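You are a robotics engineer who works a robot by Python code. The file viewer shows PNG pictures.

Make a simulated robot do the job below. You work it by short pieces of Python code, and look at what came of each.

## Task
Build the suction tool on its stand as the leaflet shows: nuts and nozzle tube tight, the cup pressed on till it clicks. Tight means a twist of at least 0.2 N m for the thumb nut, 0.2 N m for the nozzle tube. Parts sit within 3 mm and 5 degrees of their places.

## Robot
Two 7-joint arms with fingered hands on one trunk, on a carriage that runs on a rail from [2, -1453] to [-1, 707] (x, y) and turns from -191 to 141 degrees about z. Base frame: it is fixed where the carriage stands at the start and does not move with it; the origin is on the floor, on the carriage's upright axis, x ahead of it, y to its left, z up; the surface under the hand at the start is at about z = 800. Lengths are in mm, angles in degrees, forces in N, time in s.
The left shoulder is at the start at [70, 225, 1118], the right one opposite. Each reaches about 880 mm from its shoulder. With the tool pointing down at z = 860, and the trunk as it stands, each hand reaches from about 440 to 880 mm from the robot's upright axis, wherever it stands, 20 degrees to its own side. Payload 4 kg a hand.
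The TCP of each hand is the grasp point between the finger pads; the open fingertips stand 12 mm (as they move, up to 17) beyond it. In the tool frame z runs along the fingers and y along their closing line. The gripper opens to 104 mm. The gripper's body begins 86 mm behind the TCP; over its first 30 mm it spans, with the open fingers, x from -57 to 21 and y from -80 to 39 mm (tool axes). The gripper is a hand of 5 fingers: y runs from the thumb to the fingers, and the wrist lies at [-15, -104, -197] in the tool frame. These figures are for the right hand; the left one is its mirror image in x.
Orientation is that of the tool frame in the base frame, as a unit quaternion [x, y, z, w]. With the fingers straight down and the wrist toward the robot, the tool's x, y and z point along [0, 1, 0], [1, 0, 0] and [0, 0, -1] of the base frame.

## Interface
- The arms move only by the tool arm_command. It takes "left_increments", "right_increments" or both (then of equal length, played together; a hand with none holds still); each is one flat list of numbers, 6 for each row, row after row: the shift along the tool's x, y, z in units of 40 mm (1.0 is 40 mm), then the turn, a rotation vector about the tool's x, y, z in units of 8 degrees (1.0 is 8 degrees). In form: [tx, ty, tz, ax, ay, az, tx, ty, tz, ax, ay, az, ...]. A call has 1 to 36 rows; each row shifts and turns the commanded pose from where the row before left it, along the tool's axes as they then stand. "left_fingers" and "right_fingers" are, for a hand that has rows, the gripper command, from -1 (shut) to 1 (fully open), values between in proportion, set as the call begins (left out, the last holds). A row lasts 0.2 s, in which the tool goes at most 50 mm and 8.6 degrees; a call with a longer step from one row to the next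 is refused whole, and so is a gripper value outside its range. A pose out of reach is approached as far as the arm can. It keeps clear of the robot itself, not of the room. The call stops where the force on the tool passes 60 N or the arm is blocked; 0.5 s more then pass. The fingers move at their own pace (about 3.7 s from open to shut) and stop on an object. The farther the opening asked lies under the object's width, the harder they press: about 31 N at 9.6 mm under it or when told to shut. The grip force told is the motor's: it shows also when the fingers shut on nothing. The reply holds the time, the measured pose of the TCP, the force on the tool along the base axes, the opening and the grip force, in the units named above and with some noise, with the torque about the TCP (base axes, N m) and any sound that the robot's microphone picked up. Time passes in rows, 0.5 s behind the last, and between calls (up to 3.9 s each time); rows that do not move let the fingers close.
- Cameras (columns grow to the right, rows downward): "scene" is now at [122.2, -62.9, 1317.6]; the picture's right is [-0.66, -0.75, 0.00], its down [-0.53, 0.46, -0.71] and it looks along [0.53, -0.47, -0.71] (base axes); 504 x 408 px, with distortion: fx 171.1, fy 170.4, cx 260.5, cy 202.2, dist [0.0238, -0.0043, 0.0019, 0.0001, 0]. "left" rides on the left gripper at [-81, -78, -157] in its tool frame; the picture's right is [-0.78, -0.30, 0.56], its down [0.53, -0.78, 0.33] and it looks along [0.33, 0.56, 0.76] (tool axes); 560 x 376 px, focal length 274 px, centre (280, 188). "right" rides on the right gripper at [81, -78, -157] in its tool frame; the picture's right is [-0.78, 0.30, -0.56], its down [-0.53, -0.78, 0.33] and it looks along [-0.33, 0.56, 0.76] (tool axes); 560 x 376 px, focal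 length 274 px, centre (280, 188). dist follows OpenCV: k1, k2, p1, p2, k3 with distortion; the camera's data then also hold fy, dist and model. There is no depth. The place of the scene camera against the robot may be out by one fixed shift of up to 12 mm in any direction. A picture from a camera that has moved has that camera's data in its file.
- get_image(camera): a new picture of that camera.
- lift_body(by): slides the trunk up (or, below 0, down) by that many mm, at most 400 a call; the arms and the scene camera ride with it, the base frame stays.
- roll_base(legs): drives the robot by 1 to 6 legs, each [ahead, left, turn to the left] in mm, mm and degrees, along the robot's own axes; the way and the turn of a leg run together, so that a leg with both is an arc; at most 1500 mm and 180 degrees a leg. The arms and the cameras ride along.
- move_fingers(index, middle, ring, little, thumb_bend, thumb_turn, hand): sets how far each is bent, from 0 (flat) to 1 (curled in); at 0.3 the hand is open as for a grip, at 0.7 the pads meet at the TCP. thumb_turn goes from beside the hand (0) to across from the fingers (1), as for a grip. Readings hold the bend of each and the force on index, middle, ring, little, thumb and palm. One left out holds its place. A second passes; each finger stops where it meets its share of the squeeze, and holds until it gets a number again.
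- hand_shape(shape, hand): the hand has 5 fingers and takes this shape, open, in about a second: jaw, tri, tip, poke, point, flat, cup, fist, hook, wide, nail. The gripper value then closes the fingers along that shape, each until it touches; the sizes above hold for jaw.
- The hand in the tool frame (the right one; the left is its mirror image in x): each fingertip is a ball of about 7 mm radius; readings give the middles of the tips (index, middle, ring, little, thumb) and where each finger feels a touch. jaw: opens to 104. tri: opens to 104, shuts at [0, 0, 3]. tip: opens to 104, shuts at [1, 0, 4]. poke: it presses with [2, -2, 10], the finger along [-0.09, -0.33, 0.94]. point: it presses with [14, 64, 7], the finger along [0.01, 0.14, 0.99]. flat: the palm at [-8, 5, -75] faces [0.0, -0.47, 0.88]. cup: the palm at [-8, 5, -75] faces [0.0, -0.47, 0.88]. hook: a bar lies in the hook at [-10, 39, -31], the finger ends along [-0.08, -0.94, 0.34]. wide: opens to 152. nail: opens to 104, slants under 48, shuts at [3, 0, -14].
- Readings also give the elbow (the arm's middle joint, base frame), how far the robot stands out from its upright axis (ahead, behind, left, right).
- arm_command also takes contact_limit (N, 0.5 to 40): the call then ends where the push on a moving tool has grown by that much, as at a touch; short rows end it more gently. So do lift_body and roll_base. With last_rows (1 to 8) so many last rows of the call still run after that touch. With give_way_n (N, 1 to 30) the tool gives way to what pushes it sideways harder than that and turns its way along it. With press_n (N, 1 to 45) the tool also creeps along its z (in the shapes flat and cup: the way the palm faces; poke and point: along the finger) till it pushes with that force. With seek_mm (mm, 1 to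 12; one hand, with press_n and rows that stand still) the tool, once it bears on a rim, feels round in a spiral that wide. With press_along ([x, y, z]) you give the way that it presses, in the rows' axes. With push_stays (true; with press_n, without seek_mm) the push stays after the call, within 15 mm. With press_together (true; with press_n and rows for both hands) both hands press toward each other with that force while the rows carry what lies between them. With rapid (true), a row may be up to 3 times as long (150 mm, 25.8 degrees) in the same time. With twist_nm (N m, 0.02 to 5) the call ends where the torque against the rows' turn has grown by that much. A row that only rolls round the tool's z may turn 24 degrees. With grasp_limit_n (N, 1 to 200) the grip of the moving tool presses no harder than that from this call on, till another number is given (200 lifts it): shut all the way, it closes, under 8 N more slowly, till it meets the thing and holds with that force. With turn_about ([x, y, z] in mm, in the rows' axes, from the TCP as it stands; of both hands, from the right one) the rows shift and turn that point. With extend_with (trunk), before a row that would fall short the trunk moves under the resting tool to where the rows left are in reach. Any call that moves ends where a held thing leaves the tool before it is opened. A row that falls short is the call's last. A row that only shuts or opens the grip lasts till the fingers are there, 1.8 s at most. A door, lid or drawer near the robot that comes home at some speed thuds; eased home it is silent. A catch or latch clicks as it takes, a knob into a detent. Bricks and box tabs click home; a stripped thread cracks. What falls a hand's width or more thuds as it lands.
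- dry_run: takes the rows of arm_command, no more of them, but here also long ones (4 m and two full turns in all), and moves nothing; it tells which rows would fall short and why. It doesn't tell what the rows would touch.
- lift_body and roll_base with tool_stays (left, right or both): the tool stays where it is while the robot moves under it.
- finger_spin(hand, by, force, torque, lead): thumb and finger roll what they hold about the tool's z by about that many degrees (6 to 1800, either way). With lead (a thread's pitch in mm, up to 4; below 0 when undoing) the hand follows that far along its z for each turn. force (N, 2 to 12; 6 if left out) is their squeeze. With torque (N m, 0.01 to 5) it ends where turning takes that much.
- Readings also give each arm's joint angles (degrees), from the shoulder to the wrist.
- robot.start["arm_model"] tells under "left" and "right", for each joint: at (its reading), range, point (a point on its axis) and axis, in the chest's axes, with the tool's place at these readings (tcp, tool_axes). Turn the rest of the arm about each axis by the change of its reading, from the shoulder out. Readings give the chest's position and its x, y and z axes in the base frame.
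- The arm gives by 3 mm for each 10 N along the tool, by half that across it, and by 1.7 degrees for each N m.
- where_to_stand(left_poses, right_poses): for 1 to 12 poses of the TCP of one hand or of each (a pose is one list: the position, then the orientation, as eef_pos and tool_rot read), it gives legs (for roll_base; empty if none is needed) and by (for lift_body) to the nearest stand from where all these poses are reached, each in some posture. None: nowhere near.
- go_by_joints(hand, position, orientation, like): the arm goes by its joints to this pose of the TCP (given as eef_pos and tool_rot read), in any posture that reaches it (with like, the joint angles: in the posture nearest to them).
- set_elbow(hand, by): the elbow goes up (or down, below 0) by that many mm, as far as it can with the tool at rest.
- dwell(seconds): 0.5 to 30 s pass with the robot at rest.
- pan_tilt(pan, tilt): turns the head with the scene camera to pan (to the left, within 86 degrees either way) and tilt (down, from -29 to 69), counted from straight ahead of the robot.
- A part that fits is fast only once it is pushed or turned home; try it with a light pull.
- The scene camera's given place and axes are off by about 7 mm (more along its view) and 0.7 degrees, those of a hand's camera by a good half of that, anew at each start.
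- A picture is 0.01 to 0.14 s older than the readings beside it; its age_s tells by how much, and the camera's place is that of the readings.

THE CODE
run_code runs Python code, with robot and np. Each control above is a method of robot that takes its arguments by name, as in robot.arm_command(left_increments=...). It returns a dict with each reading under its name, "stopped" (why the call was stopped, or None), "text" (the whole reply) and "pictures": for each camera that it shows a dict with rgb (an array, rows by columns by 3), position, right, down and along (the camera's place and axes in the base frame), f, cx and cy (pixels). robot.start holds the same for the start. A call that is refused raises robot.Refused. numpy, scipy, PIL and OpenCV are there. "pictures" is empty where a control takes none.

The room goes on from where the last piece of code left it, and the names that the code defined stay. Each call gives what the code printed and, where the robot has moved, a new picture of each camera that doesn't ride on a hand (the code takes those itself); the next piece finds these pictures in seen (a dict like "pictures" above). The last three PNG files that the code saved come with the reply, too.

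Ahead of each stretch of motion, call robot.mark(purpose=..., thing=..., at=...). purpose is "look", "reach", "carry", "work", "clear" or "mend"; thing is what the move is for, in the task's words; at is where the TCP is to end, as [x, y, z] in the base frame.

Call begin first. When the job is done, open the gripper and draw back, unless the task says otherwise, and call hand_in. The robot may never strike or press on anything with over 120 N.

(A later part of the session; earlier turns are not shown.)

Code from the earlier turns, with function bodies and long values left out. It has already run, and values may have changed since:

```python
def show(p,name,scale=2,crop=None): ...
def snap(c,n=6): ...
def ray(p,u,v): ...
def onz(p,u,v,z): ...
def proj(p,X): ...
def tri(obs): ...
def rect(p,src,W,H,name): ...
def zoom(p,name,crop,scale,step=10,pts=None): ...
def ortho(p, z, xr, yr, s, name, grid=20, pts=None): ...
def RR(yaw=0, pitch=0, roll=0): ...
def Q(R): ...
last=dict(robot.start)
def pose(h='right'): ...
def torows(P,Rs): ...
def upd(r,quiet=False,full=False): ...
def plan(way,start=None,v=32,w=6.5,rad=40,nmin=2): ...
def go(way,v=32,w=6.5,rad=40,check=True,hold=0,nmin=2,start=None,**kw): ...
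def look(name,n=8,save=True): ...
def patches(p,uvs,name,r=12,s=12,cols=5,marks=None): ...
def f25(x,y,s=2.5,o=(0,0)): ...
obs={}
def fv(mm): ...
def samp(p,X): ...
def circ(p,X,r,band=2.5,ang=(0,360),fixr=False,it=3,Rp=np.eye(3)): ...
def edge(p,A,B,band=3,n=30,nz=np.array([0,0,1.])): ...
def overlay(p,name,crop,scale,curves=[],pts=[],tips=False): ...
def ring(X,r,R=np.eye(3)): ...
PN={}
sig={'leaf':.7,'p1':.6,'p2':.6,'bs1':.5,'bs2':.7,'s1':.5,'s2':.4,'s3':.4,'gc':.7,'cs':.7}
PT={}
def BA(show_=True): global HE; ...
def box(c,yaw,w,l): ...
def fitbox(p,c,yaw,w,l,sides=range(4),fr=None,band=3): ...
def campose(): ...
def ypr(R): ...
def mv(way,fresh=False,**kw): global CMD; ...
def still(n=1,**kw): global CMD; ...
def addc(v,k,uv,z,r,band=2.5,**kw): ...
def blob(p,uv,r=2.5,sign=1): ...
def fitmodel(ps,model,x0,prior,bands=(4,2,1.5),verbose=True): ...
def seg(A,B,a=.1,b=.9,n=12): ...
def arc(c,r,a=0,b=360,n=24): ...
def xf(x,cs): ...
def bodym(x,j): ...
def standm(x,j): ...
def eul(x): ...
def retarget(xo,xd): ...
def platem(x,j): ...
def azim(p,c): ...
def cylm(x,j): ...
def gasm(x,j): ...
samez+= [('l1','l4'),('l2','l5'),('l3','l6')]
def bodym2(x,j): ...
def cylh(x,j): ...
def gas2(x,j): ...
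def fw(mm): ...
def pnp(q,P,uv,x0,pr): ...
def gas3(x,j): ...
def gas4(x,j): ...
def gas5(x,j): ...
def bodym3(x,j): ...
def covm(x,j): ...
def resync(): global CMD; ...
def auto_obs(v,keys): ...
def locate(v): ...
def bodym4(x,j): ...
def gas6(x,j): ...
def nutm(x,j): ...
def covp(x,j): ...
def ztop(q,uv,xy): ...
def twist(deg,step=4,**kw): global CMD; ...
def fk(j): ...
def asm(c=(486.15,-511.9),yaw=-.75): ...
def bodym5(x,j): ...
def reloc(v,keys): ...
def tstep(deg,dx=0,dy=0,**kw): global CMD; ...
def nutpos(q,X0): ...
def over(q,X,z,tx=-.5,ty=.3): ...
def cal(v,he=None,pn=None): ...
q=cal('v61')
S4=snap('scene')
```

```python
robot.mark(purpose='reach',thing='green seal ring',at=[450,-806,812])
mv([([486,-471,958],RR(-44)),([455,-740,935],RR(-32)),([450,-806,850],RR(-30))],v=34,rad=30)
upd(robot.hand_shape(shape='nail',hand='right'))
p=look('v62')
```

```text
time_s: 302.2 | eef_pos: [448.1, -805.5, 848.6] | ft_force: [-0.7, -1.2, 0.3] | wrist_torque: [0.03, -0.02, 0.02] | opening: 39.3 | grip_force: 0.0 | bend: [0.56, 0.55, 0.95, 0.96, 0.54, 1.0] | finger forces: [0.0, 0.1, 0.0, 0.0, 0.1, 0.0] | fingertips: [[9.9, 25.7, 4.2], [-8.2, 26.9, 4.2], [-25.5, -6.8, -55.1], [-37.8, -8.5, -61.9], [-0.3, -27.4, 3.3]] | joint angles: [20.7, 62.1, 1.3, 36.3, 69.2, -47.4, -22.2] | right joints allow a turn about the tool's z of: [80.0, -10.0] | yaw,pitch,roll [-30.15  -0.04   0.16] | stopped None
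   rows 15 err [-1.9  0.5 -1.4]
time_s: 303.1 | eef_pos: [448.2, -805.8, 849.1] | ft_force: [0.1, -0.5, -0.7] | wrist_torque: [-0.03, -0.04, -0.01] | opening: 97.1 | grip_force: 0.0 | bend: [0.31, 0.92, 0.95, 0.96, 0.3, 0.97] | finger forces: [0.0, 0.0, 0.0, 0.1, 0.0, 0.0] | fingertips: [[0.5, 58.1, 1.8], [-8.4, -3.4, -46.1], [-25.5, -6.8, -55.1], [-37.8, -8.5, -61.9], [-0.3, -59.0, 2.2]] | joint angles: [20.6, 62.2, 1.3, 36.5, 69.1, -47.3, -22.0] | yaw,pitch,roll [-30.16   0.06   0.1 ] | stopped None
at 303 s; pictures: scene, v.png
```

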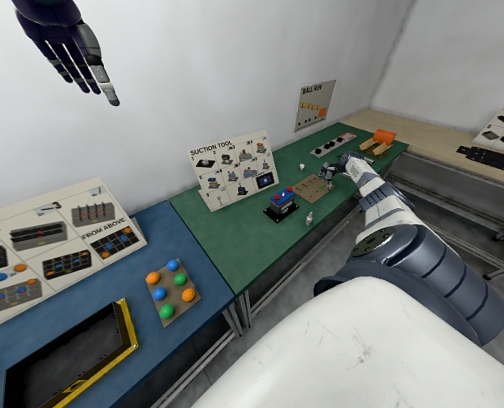

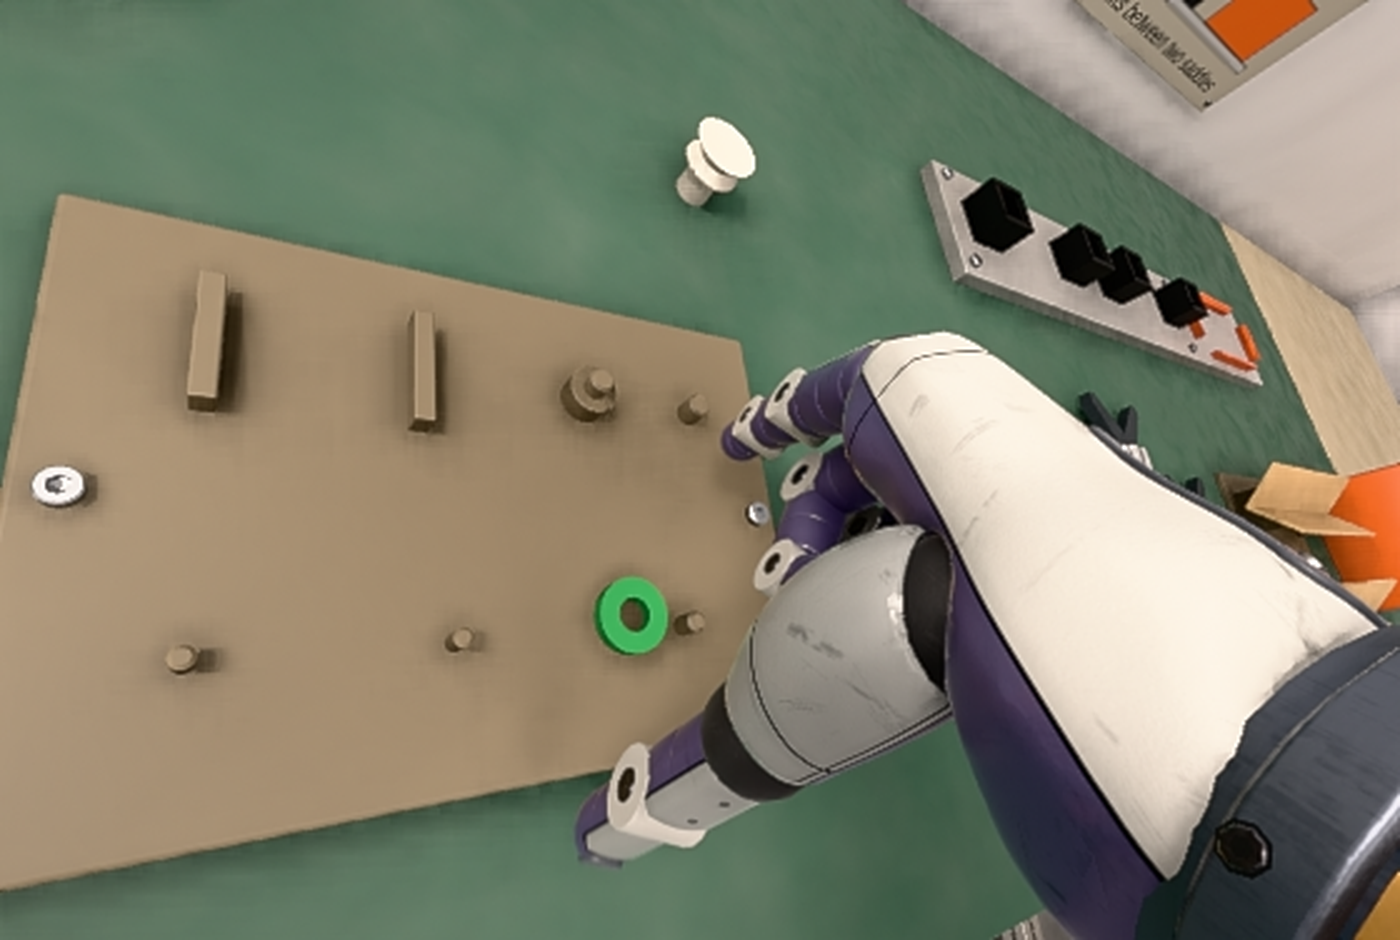

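```python
obs['v62']=dict(ring=f25(635,614.5),bd1=f25(58,484),bd2=f25(759,513),cup=f25(727,147),peg=f25(696.5,622))
obs['v24']['peg']=(334.5,82.5);obs['v0']['peg']=(373.5,316.7);obs['v24']['ring']=(328.9,90.8);obs['v0']['bd2']=(384,305.3);obs['v36']['bd2']=f25(915,290);sig.update(peg=.6,ring=.3);samez.append(('bd1','bd2'))
for v in ['v44','v45','v46','v51','v52','v53','v54','v57']: obs.pop(v,None)
BA(False);print(PN['v62'].round(2),[(k,PT[k].round(1)) for k in ['ring','peg','bd1','bd2','cup','tt','t1','t2','n1']])
q=cal('v62');print(q['tcp'])
xr=fitmodel([q],lambda x,j:[arc(x[:3],x[3],-150,10),arc(x[:3],x[4],30,190)],[*PT['ring'],12,5],[2,2,.05,1,1],bands=(3,1.5))
overlay(q,'a.png',(230,220,290,270),16,[ring(xr[:3],xr[3]),ring(xr[:3],xr[4]),ring(xr[:3]-[0,0,4],xr[3])])
CMD=((q['tcp']+pose()[0])/2,q['R'])
mv([([xr[0],xr[1],829],RR(-30))],v=2.2,right_fingers=fv(34),grasp_limit_n=5)
p=look('v63',save=False);q=cal('v63');overlay(q,'b.png',(220,170,340,300),8,[ring(xr[:3],xr[3])],tips=True)
```

```text
HE [-1.41  1.17  0.54 -0.15  0.24  0.17] [0.29 0.3  0.85 0.05 0.04 0.05] cost 109.1
[ 0.58 -0.09  0.22 -0.   -0.03 -0.02] [('ring', array([ 449.7, -806.7,  813.8])), ('peg', array([ 445.7, -827.9,  816.7])), ('bd1', array([ 486., -667.,  812.])), ('bd2', array([ 485.6, -866.8,  812. ])), ('cup', array([ 648.9, -869.1,  830.9])), ('tt', array([ 345.3, -543.8,  880.3])), ('t1', array([ 486.5, -470.9,  912. ])), ('t2', array([ 485.5, -552.9,  911.9])), ('n1', array([ 369.4, -484.9,  817.1]))]
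[ 447.24113905 -805.59225285  849.30987449]
fit [ 449.65 -806.82  813.77   12.04    5.49] sd [0.12 0.24 0.05 0.18 0.19] med 0.075 n 53
time_s: 309.1 | eef_pos: [451.4, -806.0, 828.7] | ft_force: [-0.3, 0.1, -0.3] | wrist_torque: [0.01, -0.01, 0.03] | opening: 34.2 | grip_force: 0.2 | bend: [0.68, 0.93, 0.95, 0.96, 0.48, 1.0] | finger forces: [0.0, 0.0, 0.0, 0.1, 0.1, 0.0] | fingertips: [[2.2, 23.4, -13.4], [-9.3, -3.8, -47.2], [-25.5, -6.8, -55.1], [-35.7, -7.5, -61.8], [2.8, -24.8, -15.0]] | joint angles: [25.5, 59.8, 0.3, 30.0, 69.0, -45.8, -27.8] | right joints allow a turn about the tool's z of: [80.0, 0.0] | yaw,pitch,roll [-29.84   0.06   0.1 ] | stopped None
   rows 12 err [ 1.8  0.8 -0.3]
at 309 s; pictures: scene, a.png, b.png
```

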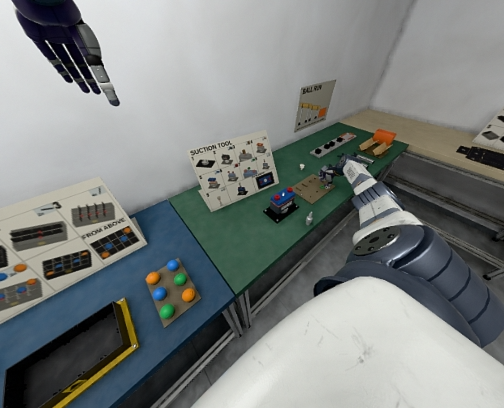

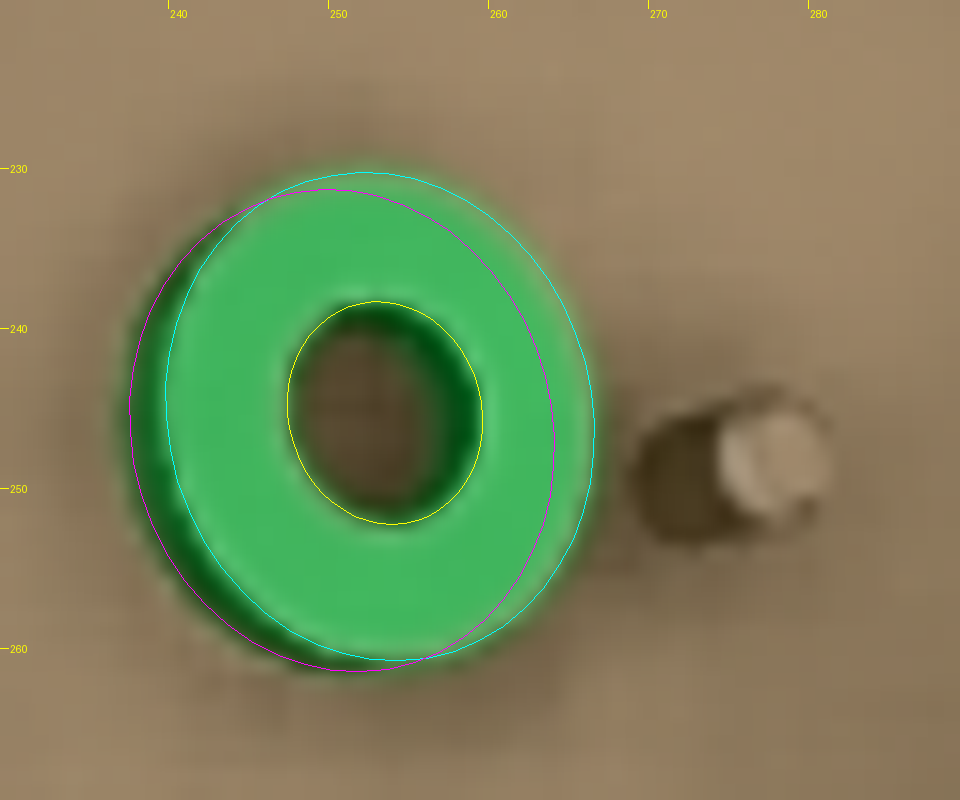

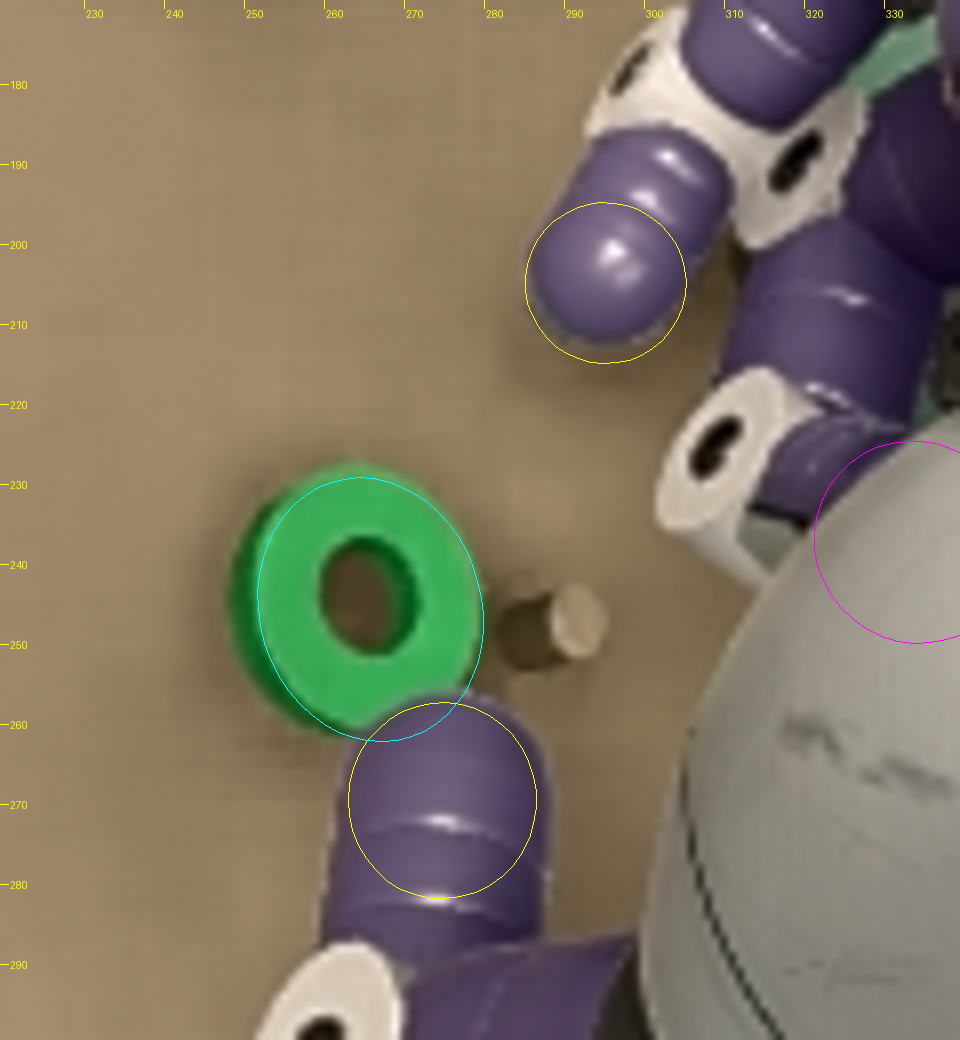

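```python
def ringpos(q,X0):
    x=fitmodel([q],lambda x,j:[arc(x[:3],12,-150,10),arc(x[:3],5.5,30,190)],X0,[2,2,.05],bands=(3,1.5),verbose=False);print('ring',x.round(1),'tool',(q['R'].T@(x-q['tcp'])).round(1));return x
X=ringpos(q,xr[:3])
upd(robot.lift_body(by=-19));CMD=(CMD[0]-[0,0,19],CMD[1])
p=look('v64',save=False);q=cal('v64');X=ringpos(q,xr[:3]);overlay(q,'b.png',(220,170,340,300),8,[ring(X,12)],tips=True)
```

```text
ring [ 450.7 -806.6  813.8] tool [-0.6  0.3 16.2]
time_s: 310.0 | eef_pos: [451.0, -805.9, 811.0] | ft_force: [0.2, 0.9, 0.2] | wrist_torque: [-0.03, -0.03, 0.0] | opening: 34.2 | grip_force: 0.1 | bend: [0.68, 0.93, 0.95, 0.96, 0.48, 1.0] | finger forces: [0.0, 0.0, 0.0, 0.0, 0.1, 0.0] | fingertips: [[2.2, 23.4, -13.4], [-9.3, -3.8, -47.2], [-25.5, -6.8, -55.1], [-35.7, -7.5, -61.8], [2.8, -24.8, -15.0]] | joint angles: [25.7, 60.0, -0.5, 29.9, 69.6, -45.7, -27.8] | yaw,pitch,roll [-29.84   0.06   0.1 ] | stopped None
ring [ 451.4 -807.4  813.8] tool [-0.9  0.8 -1.1]
at 310 s; pictures: scene, b.png
```

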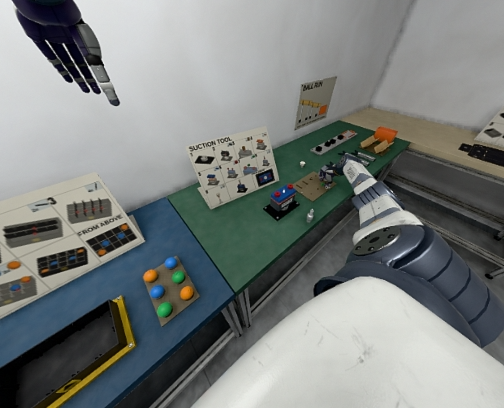

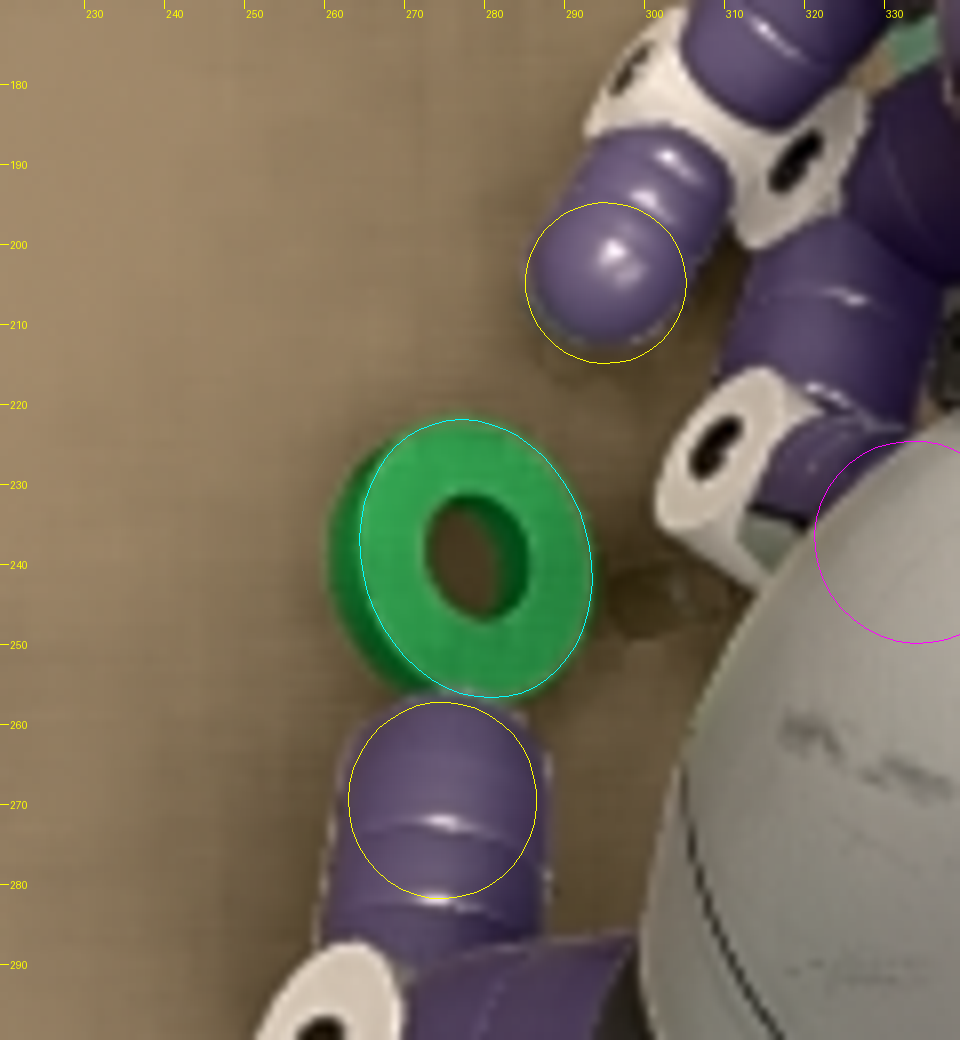

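```python
c=CMD
mv([(c[0]+c[1]@[-3.2,1.1,4],c[1])],v=4,nmin=1)
still(6,press_n=3)
print(last['right_finger forces'])
if max(last['right_finger forces'])>.8:
    still(1,right_fingers=-1,grasp_limit_n=5,press_n=3)
p=look('v65',save=False);q=cal('v65');overlay(q,'b.png',(220,170,340,300),8,tips=True)
```

```text
time_s: 311.3 | eef_pos: [449.9, -809.7, 806.3] | ft_force: [0.8, -0.4, 0.7] | wrist_torque: [0.0, -0.03, 0.0] | opening: 34.2 | grip_force: 0.0 | bend: [0.68, 0.93, 0.95, 0.96, 0.48, 1.0] | finger forces: [0.0, 0.0, 0.0, 0.0, 0.0, 0.1] | fingertips: [[2.2, 23.4, -13.4], [-9.3, -3.8, -47.2], [-25.5, -6.8, -55.1], [-35.7, -7.5, -61.8], [2.8, -24.8, -15.0]] | joint angles: [28.2, 59.4, -0.8, 26.6, 69.6, -45.3, -30.7] | right joints allow a turn about the tool's z of: [70.0, 0.0] | yaw,pitch,roll [-29.84   0.06   0.1 ] | stopped None
   rows 4 err [0.9 0.4 0.3]
time_s: 313.0 | eef_pos: [451.7, -808.9, 800.8] | ft_force: [-0.5, -0.2, 3.5] | mean force: [0.42, -0.04, 1.1] | wrist_torque: [-0.03, -0.02, -0.01] | opening: 34.6 | grip_force: 0.1 | bend: [0.7, 0.93, 0.95, 0.96, 0.48, 1.0] | finger forces: [2.6, 0.1, 0.1, 0.0, 0.2, 0.0] | fingertips: [[2.2, 23.4, -13.4], [-9.3, -3.8, -47.2], [-25.5, -6.8, -55.1], [-35.7, -7.5, -61.8], [2.8, -24.8, -15.0]] | touch: [[5.9, 20.2, -7.3], -, -, -, -] | joint angles: [30.1, 58.7, -0.9, 24.0, 69.7, -44.6, -32.9] | right joints allow a turn about the tool's z of: [0.0, 0.0] | yaw,pitch,roll [-29.84   0.21   0.14] | stopped None
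[2.6, 0.1, 0.1, 0.0, 0.2, 0.0]
time_s: 314.5 | eef_pos: [449.4, -809.1, 800.7] | ft_force: [-0.3, -1.3, 3.8] | wrist_torque: [0.0, -0.04, 0.0] | opening: 18.9 | grip_force: 4.9 | bend: [0.73, 0.96, 0.98, 0.99, 0.5, 1.0] | finger forces: [5.8, 0.0, 0.0, 0.1, 5.5, 0.0] | fingertips: [[2.7, 16.2, -13.7], [-8.7, -4.2, -51.8], [-24.9, -6.5, -60.9], [-35.2, -6.8, -65.9], [1.3, -18.0, -15.1]] | touch: [[3.9, 12.2, -9.9], -, -, -, [1.2, -11.8, -9.4]] | joint angles: [30.1, 58.7, -0.9, 23.9, 69.6, -44.7, -32.8] | right joints allow a turn about the tool's z of: [0.0, 0.0] | yaw,pitch,roll [-29.84  -0.     0.  ] | stopped None
at 314 s; pictures: scene, b.png
```

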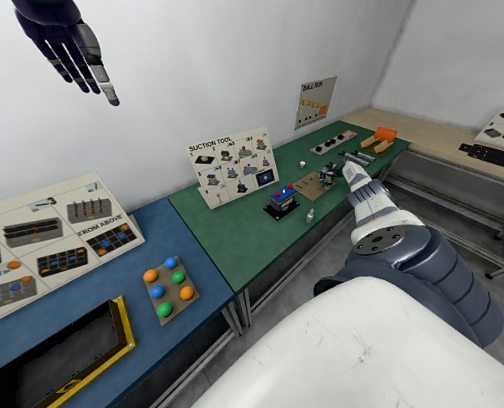

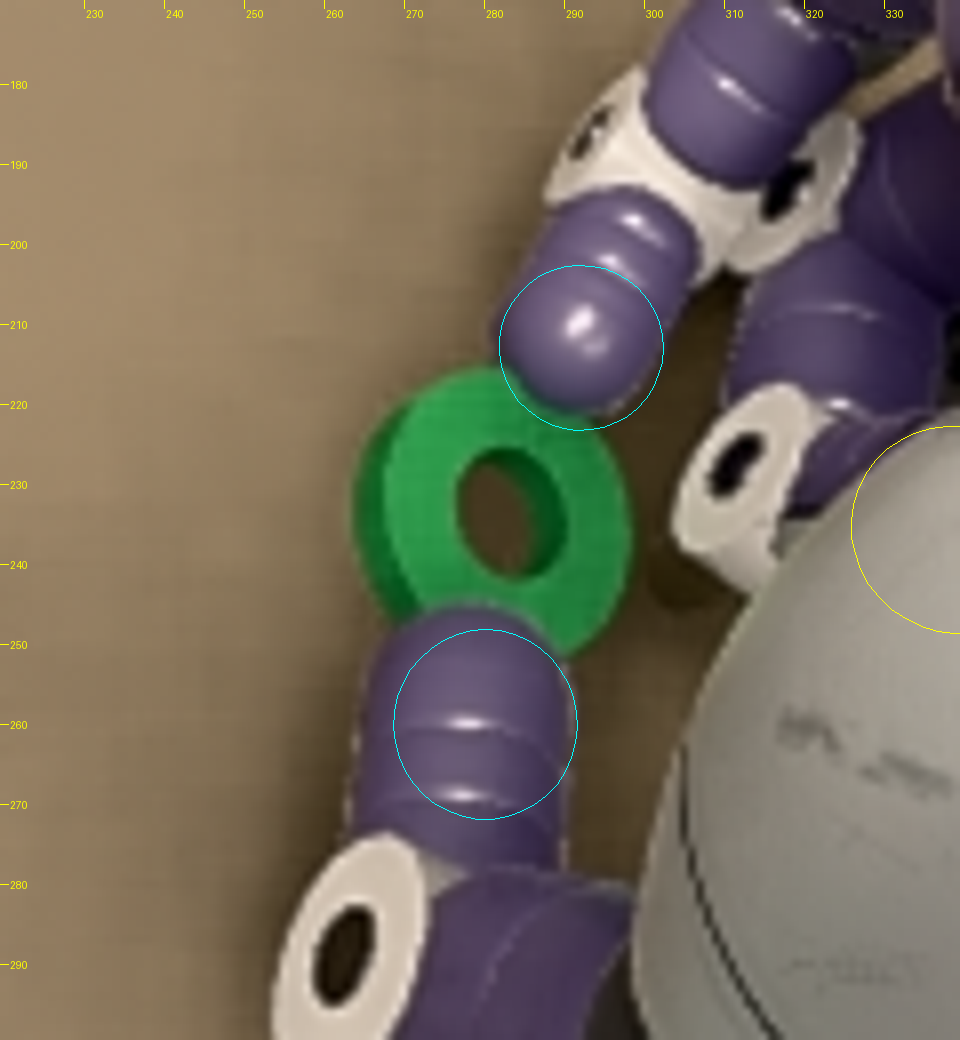

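```python
resync();c=CMD
robot.mark(purpose='carry',thing='green seal ring',at=[486,-514,900])
mv([(c[0]+[0,0,36],c[1])],v=8)
p=look('v66',save=False);q=cal('v66');overlay(q,'b.png',(220,170,340,300),8,tips=True)
```

```text
time_s: 316.2 | eef_pos: [449.0, -808.9, 835.3] | ft_force: [0.0, 0.8, 0.5] | wrist_torque: [0.0, 0.0, 0.0] | opening: 18.5 | grip_force: 5.2 | bend: [0.73, 1.0, 1.0, 1.0, 0.5, 1.0] | finger forces: [4.1, 0.0, 0.0, 0.1, 4.5, 0.0] | fingertips: [[2.7, 16.2, -13.7], [-8.9, -2.3, -56.7], [-24.6, -4.7, -63.8], [-36.5, -6.4, -69.2], [1.3, -18.0, -15.1]] | touch: [[1.7, 11.1, -9.7], -, -, -, [1.1, -11.9, -8.3]] | joint angles: [23.2, 62.4, 0.5, 34.4, 69.3, -48.1, -24.2] | right joints allow a turn about the tool's z of: [80.0, -10.0] | yaw,pitch,roll [-29.84  -0.     0.  ] | stopped None
   rows 7 err [-0.7  0.6 -2. ]
at 316 s; pictures: scene, b.png
```

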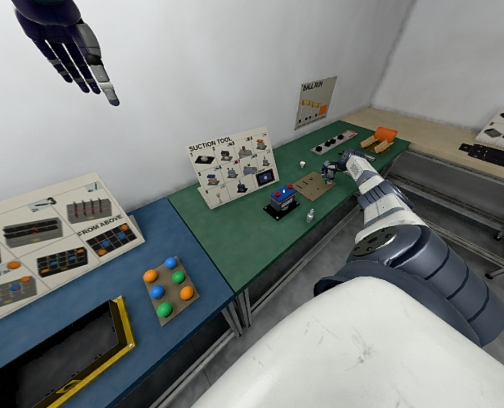

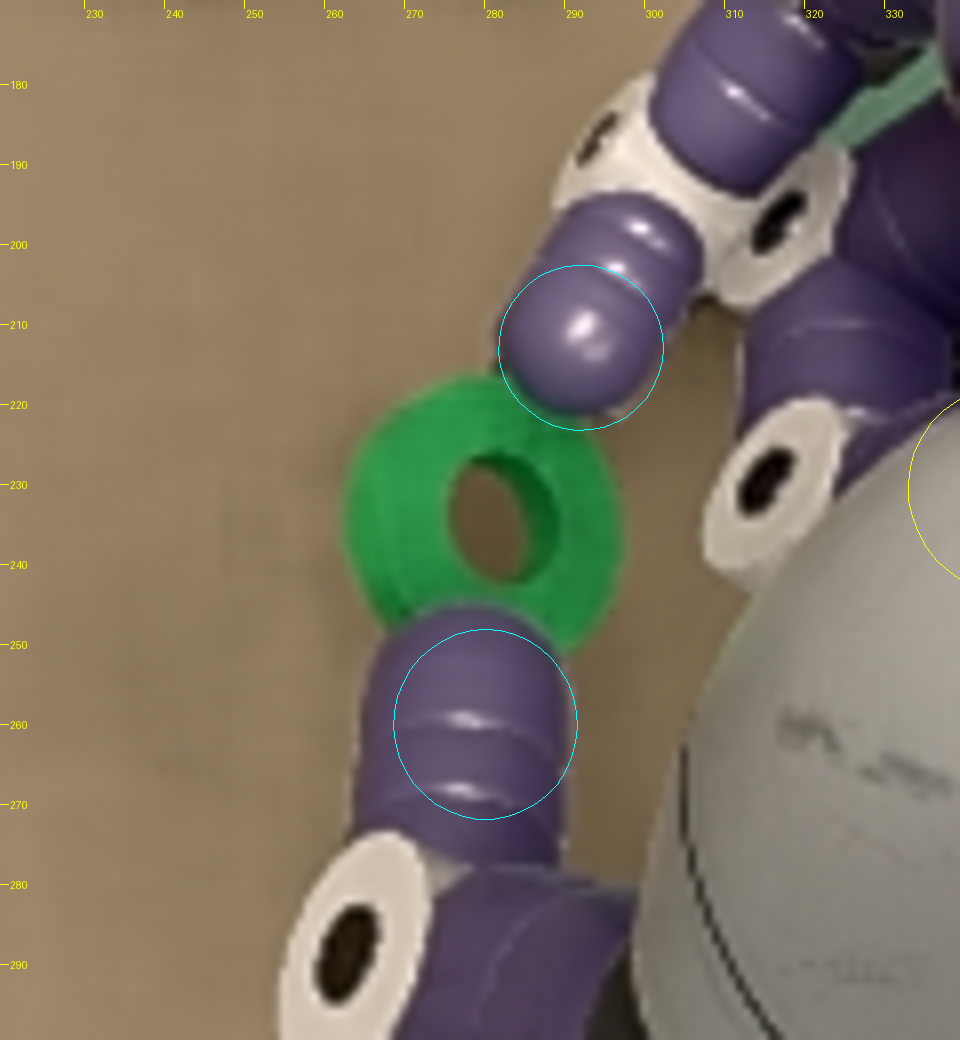

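```python
resync()
mv([([455,-760,925],RR(-25)),([485,-560,948],RR(10)),([487,-514.2,942],RR(15)),([487,-514.2,917],RR(15))],v=28,rad=30)
p=look('v67')
```

```text
time_s: 319.9 | eef_pos: [487.2, -513.9, 916.2] | ft_force: [0.4, -0.5, 1.4] | wrist_torque: [-0.01, -0.02, -0.01] | opening: 18.4 | grip_force: 5.8 | bend: [0.72, 1.0, 1.0, 1.0, 0.5, 1.0] | finger forces: [4.0, 0.0, 0.0, 0.0, 4.6, 0.0] | fingertips: [[2.7, 16.2, -13.7], [-8.9, -2.3, -56.7], [-24.6, -4.7, -63.8], [-36.5, -6.4, -69.2], [1.3, -18.0, -15.1]] | touch: [[2.4, 11.7, -9.5], -, -, -, [1.5, -11.5, -8.7]] | joint angles: [-8.7, 68.6, 11.3, 95.3, 79.4, -58.0, -16.9] | right joints allow a turn about the tool's z of: [180.0, -150.0] | yaw,pitch,roll [15.11 -0.07  0.09] | stopped None
   rows 16 err [ 0.2  0.3 -0.8]
at 320 s; pictures: scene, v.png
```

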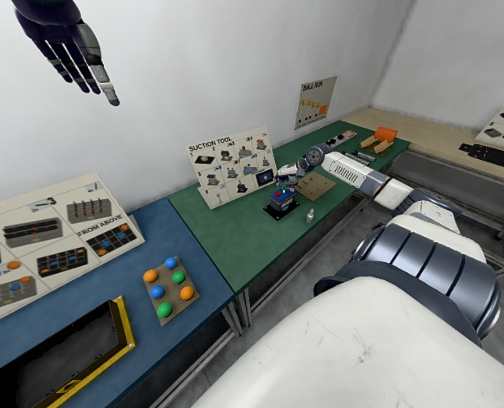

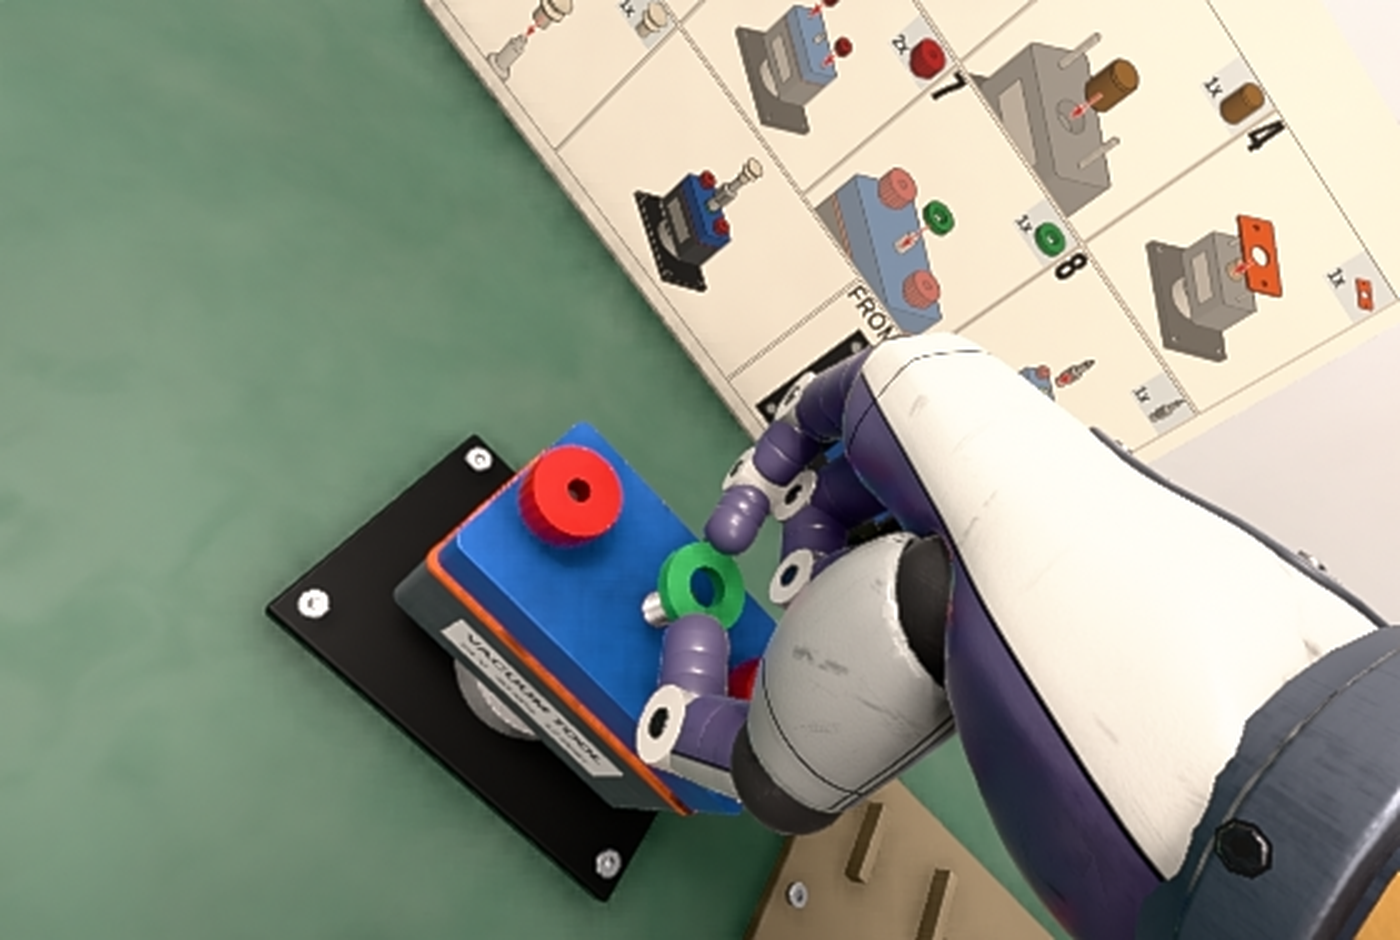

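```python
q=reloc('v67',['s1','s3','s4']);print(q['tcp'])
N1=nutpos(q,[486.7,-470.9])
xs=fitmodel([q],lambda x,j:[arc(x[:3],5,80,215,14)],[486.4,-512,902],[2,2,.05],bands=(3,1.5))
xb=fitmodel([q],bodym4,[486.2,-511.9,879,-.7,0,0],[5,5,.2,2,.05,.05],bands=(3,1.5))
for h in (10,11,12): X=ringpos(q,onz(q,282.3,234.3,q['tcp'][2]+h))
q5=cal('v65');ringpos(q5,onz(q5,283.3,233.6,813.8))
X=ringpos(q,onz(q,282.3,234.3,q['tcp'][2]+11))
overlay(q,'a.png',(240,200,320,270),14,[ring(X,12),ring(X,5.5),ring(xs,5),ring(xs+[0,0,15.3],4.5)])
```

```text
locate [ 0.34 -1.4  -0.12 -0.06 -0.    0.04] 0.39
locate [ 0.34 -1.41 -0.12 -0.06 -0.    0.04] 0.39
[ 488.68395773 -515.1267595   917.2180102 ]
nut [ 487.2 -471.3  917.7] tool [42.7 10.1 -0.4]
fit [ 487.06 -513.09  902.  ] sd [0.16 0.18 0.05] med 0.115 n 17
fit [ 486.17 -510.82  879.     -1.12   -0.      0.  ] sd [0.13 0.19 0.2  0.18 0.05 0.05] med 0.085 n 32
ring [ 488.4 -512.5  927.2] tool [  2.6   0.5 -10. ]
ring [ 487.8 -512.1  928.2] tool [  3.1  -0.  -11. ]
ring [ 487.1 -511.8  929.2] tool [  3.7  -0.6 -12. ]
ring [ 451.6 -807.3  813.8] tool [  3.    0.2 -11.9]
ring [ 487.8 -512.1  928.2] tool [  3.1  -0.  -11. ]
at 320 s; pictures: a.png
```

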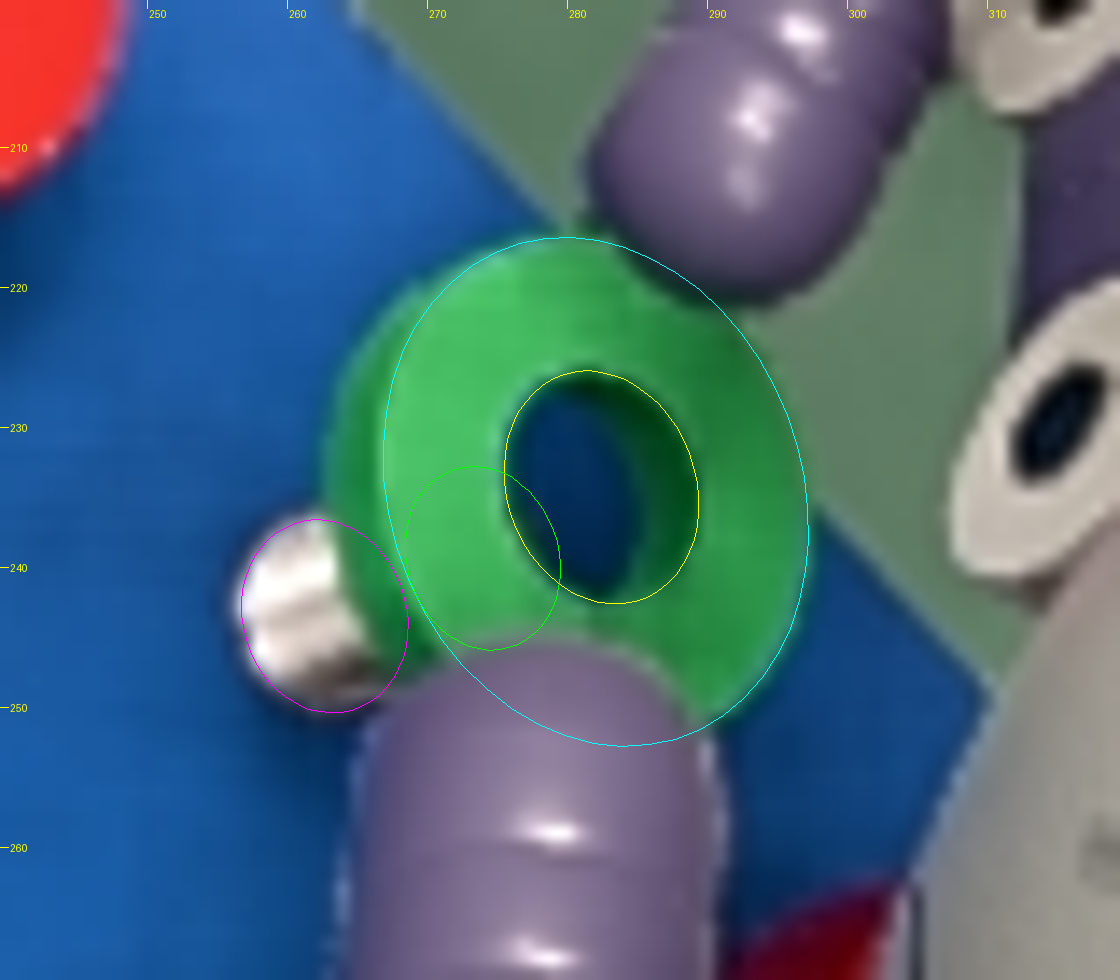

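```python
c=CMD
mv([(c[0]+[-1,-.4,-5.5],c[1])],v=3,contact_limit=1.5)
p=look('v68',save=False);q=reloc('v68',['s1','s3','s4']);print(q['tcp'])
N1=nutpos(q,[486.7,-470.9])
xs=fitmodel([q],lambda x,j:[arc(x[:3],5,100,190,14)],[486.8,-512.7,902],[2,2,.05],bands=(2,1.5))
X=ringpos(q,onz(q,282.3,234.3,q['tcp'][2]+11))
overlay(q,'a.png',(240,200,320,270),14,[ring(X-[0,0,4.5],5.5),ring(xs,5),ring(xs+[0,0,15.3],4.5)])
```

```text
time_s: 320.9 | eef_pos: [488.3, -512.7, 911.6] | ft_force: [0.2, 0.9, 0.0] | wrist_torque: [0.01, 0.01, 0.02] | opening: 18.4 | grip_force: 4.8 | bend: [0.72, 1.0, 1.0, 1.0, 0.5, 1.0] | finger forces: [4.2, 0.1, 0.1, 0.1, 4.6, 0.0] | fingertips: [[2.7, 16.2, -13.7], [-8.9, -2.3, -56.7], [-24.6, -4.7, -63.8], [-36.5, -6.4, -69.2], [1.3, -18.0, -15.1]] | touch: [[1.3, 11.7, -9.4], -, -, -, [1.3, -11.4, -9.2]] | joint angles: [-8.9, 68.2, 11.2, 95.3, 79.0, -57.6, -17.0] | right joints allow a turn about the tool's z of: [180.0, -150.0] | yaw,pitch,roll [15.02 -0.07  0.09] | stopped None
   rows 4 err [2.3 1.9 0.1]
locate [ 0.05 -0.6  -0.87 -0.05  0.01  0.08] 0.44999999999999996
locate [ 0.05 -0.6  -0.88 -0.05  0.01  0.08] 0.48
[ 488.0459115  -514.11341454  912.56490602]
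nut [ 487.4 -471.   917.7] tool [41.7 10.7 -5.1]
fit [ 487.33 -512.82  902.  ] sd [0.2  0.22 0.05] med 0.045 n 16
ring [ 487.1 -511.2  923.6] tool [  3.1  -0.1 -11. ]
at 321 s; pictures: scene, a.png
```

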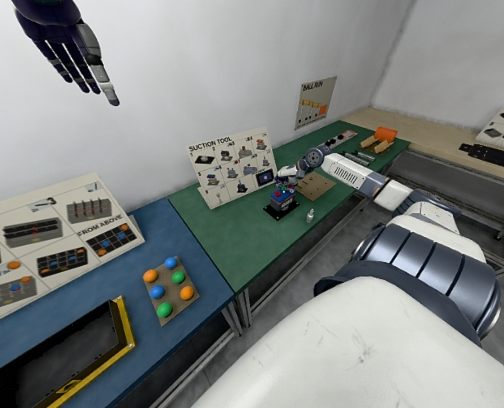

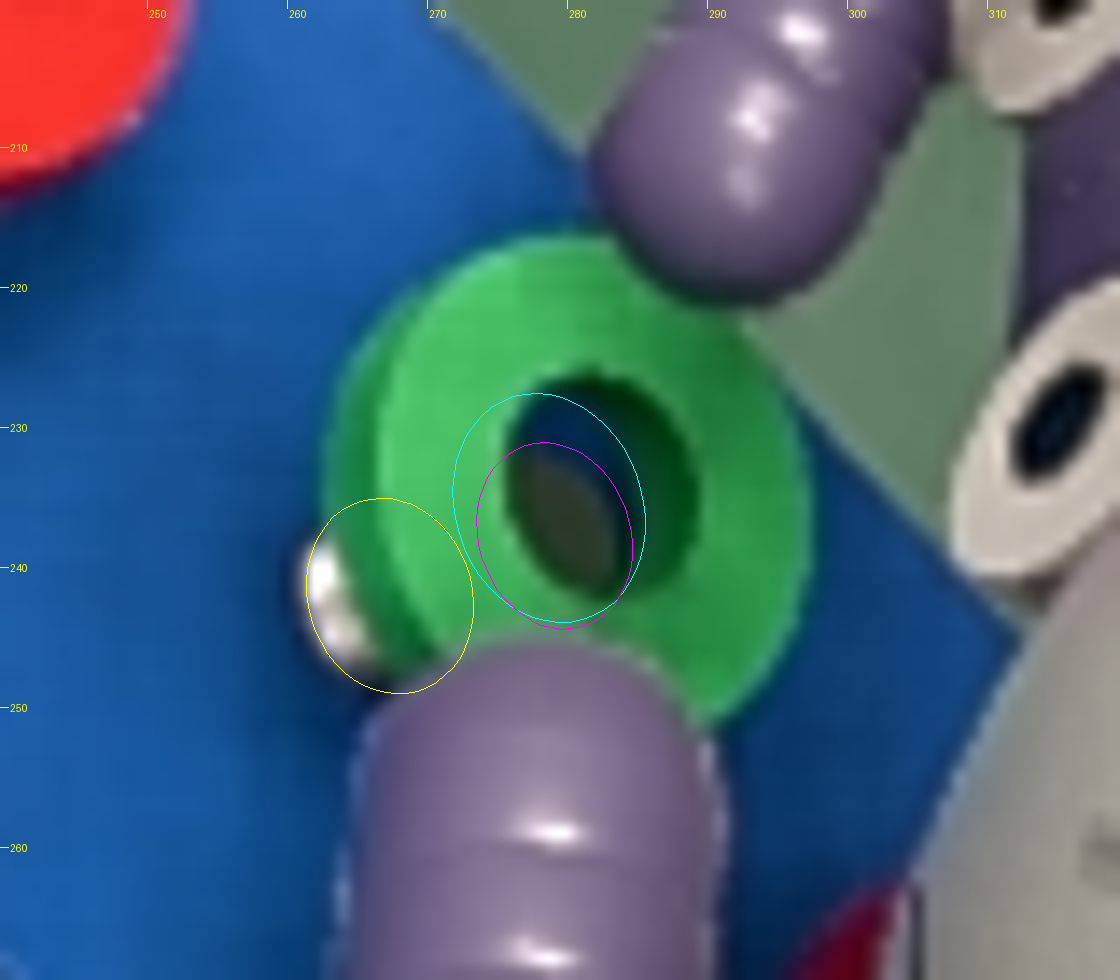

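```python
c=CMD
mv([(c[0]+[-.2,-.8,-1],c[1]),(c[0]+[-.2,-.8,-17],c[1])],v=2.2,rad=.5,contact_limit=1.8)
p=look('v69',save=False);q=reloc('v69',['s1','s3','s4']);print(q['tcp'])
overlay(q,'a.png',(240,200,320,270),14)
```

```text
time_s: 323.5 | eef_pos: [487.3, -515.9, 894.8] | ft_force: [-0.1, -0.8, 0.3] | wrist_torque: [0.0, -0.03, 0.03] | opening: 18.6 | grip_force: 4.6 | bend: [0.72, 1.0, 1.0, 1.0, 0.5, 1.0] | finger forces: [5.7, 0.0, 0.0, 0.0, 6.1, 0.1] | fingertips: [[2.7, 16.2, -13.7], [-8.9, -2.3, -56.7], [-24.6, -4.7, -63.8], [-36.5, -6.4, -69.2], [1.3, -18.0, -15.1]] | touch: [[0.5, 11.0, -8.6], -, -, -, [-0.2, -12.4, -9.1]] | joint angles: [-8.9, 66.9, 10.0, 94.2, 78.4, -56.3, -18.3] | right joints allow a turn about the tool's z of: [110.0, -150.0] | stopped in row 10 (right hand): the force on the tool changed by as much as was asked; the commanded pose now lies on the row's line, as far along as the tool got | yaw,pitch,roll [15.02  0.02  0.16] | stopped stopped in row 10 (right hand): the force on the tool changed by as much as was asked; the commanded pose now lies on the row's line, as far along as the tool got
   rows 10 err [ 1.5 -0.5  0.3]
locate [ 0.08 -1.69 -0.2  -0.05  0.02  0.02] 0.36
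locate [ 0.08 -1.69 -0.2  -0.05  0.02  0.02] 0.36
[ 486.77516397 -515.81053872  895.57002621]
at 323 s; pictures: scene, a.png
```

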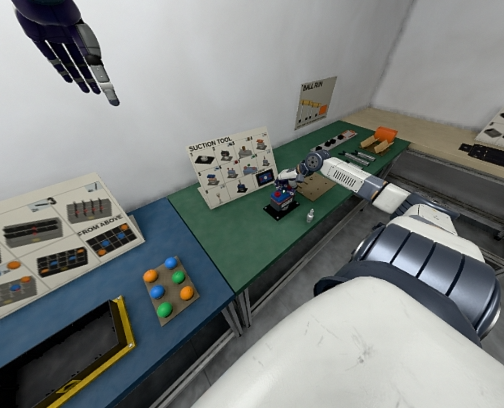

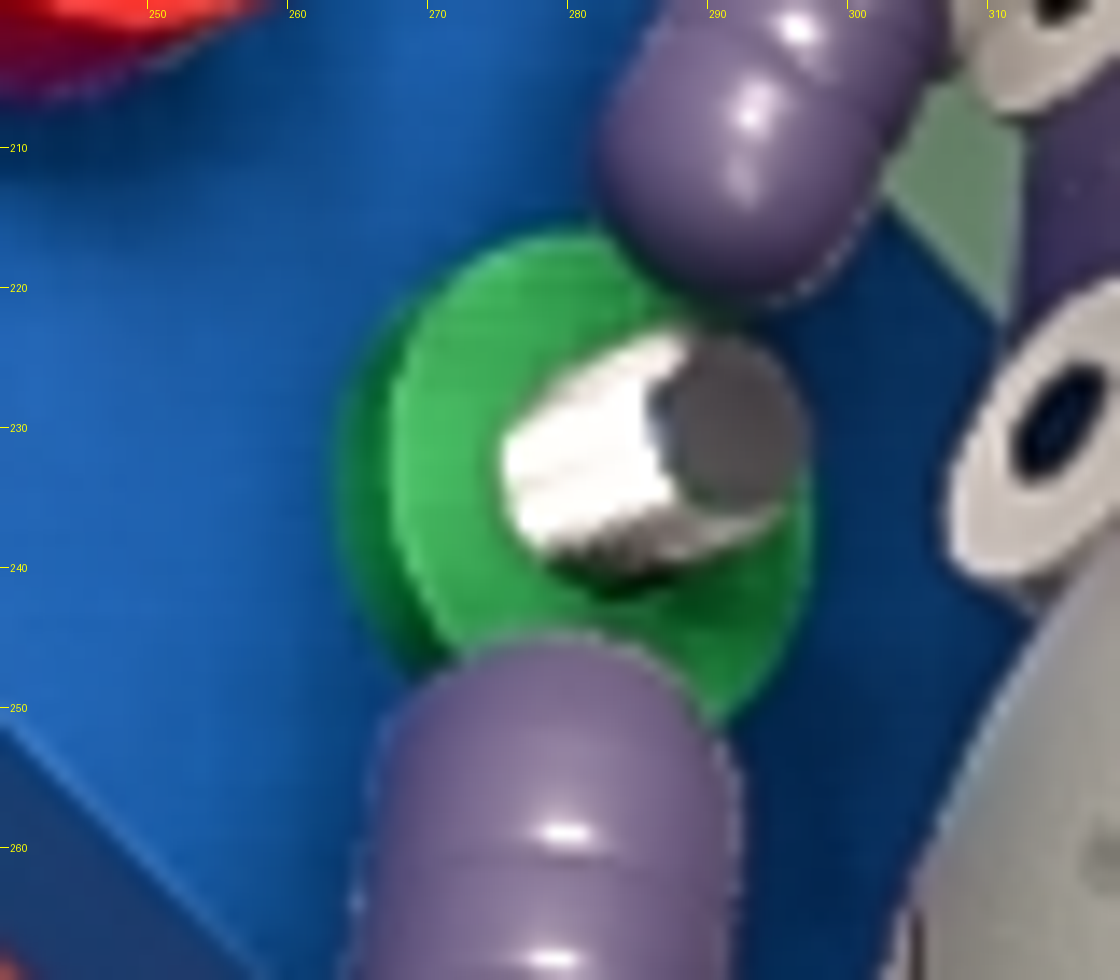

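```python
robot.mark(purpose='clear',thing='green seal ring',at=[487,-515,945])
still(1,right_fingers=fv(34))
p=look('v70',save=False)
def tube(c,z0=801): return [ring([c[0],c[1],z0+h],r) for h,r in prof]
prof=[(0,9),(18,13),(40,13),(43,7.5),(68,7.5),(68,4.5),(79.3,3)]
overlay(cal('v40'),'a.png',(105,190,195,275),11,tube(PT['tt']))
overlay(cal('v1'),'b.png',(280,305,350,345),15,tube(PT['tt']))
overlay(cal('v30'),'c.png',(245,310,335,360),13,tube(PT['tt']))
```

```text
time_s: 324.8 | eef_pos: [487.5, -515.9, 894.7] | ft_force: [-0.1, -0.1, -0.2] | mean force: [0.24, 0.27, 0.31] | wrist_torque: [-0.01, 0.01, 0.02] | opening: 33.6 | grip_force: 0.0 | bend: [0.68, 0.93, 0.96, 0.98, 0.5, 1.0] | finger forces: [0.1, 0.0, 0.1, 0.0, 0.1, 0.0] | fingertips: [[1.6, 24.4, -12.7], [-9.2, -4.3, -48.0], [-25.1, -6.9, -56.1], [-36.3, -7.6, -64.4], [1.9, -25.2, -14.5]] | joint angles: [-8.9, 66.9, 10.0, 94.2, 78.4, -56.3, -18.3] | right joints allow a turn about the tool's z of: [110.0, -150.0] | yaw,pitch,roll [15.02  0.02  0.16] | stopped None
at 325 s; pictures: scene, a.png, b.png, c.png
```

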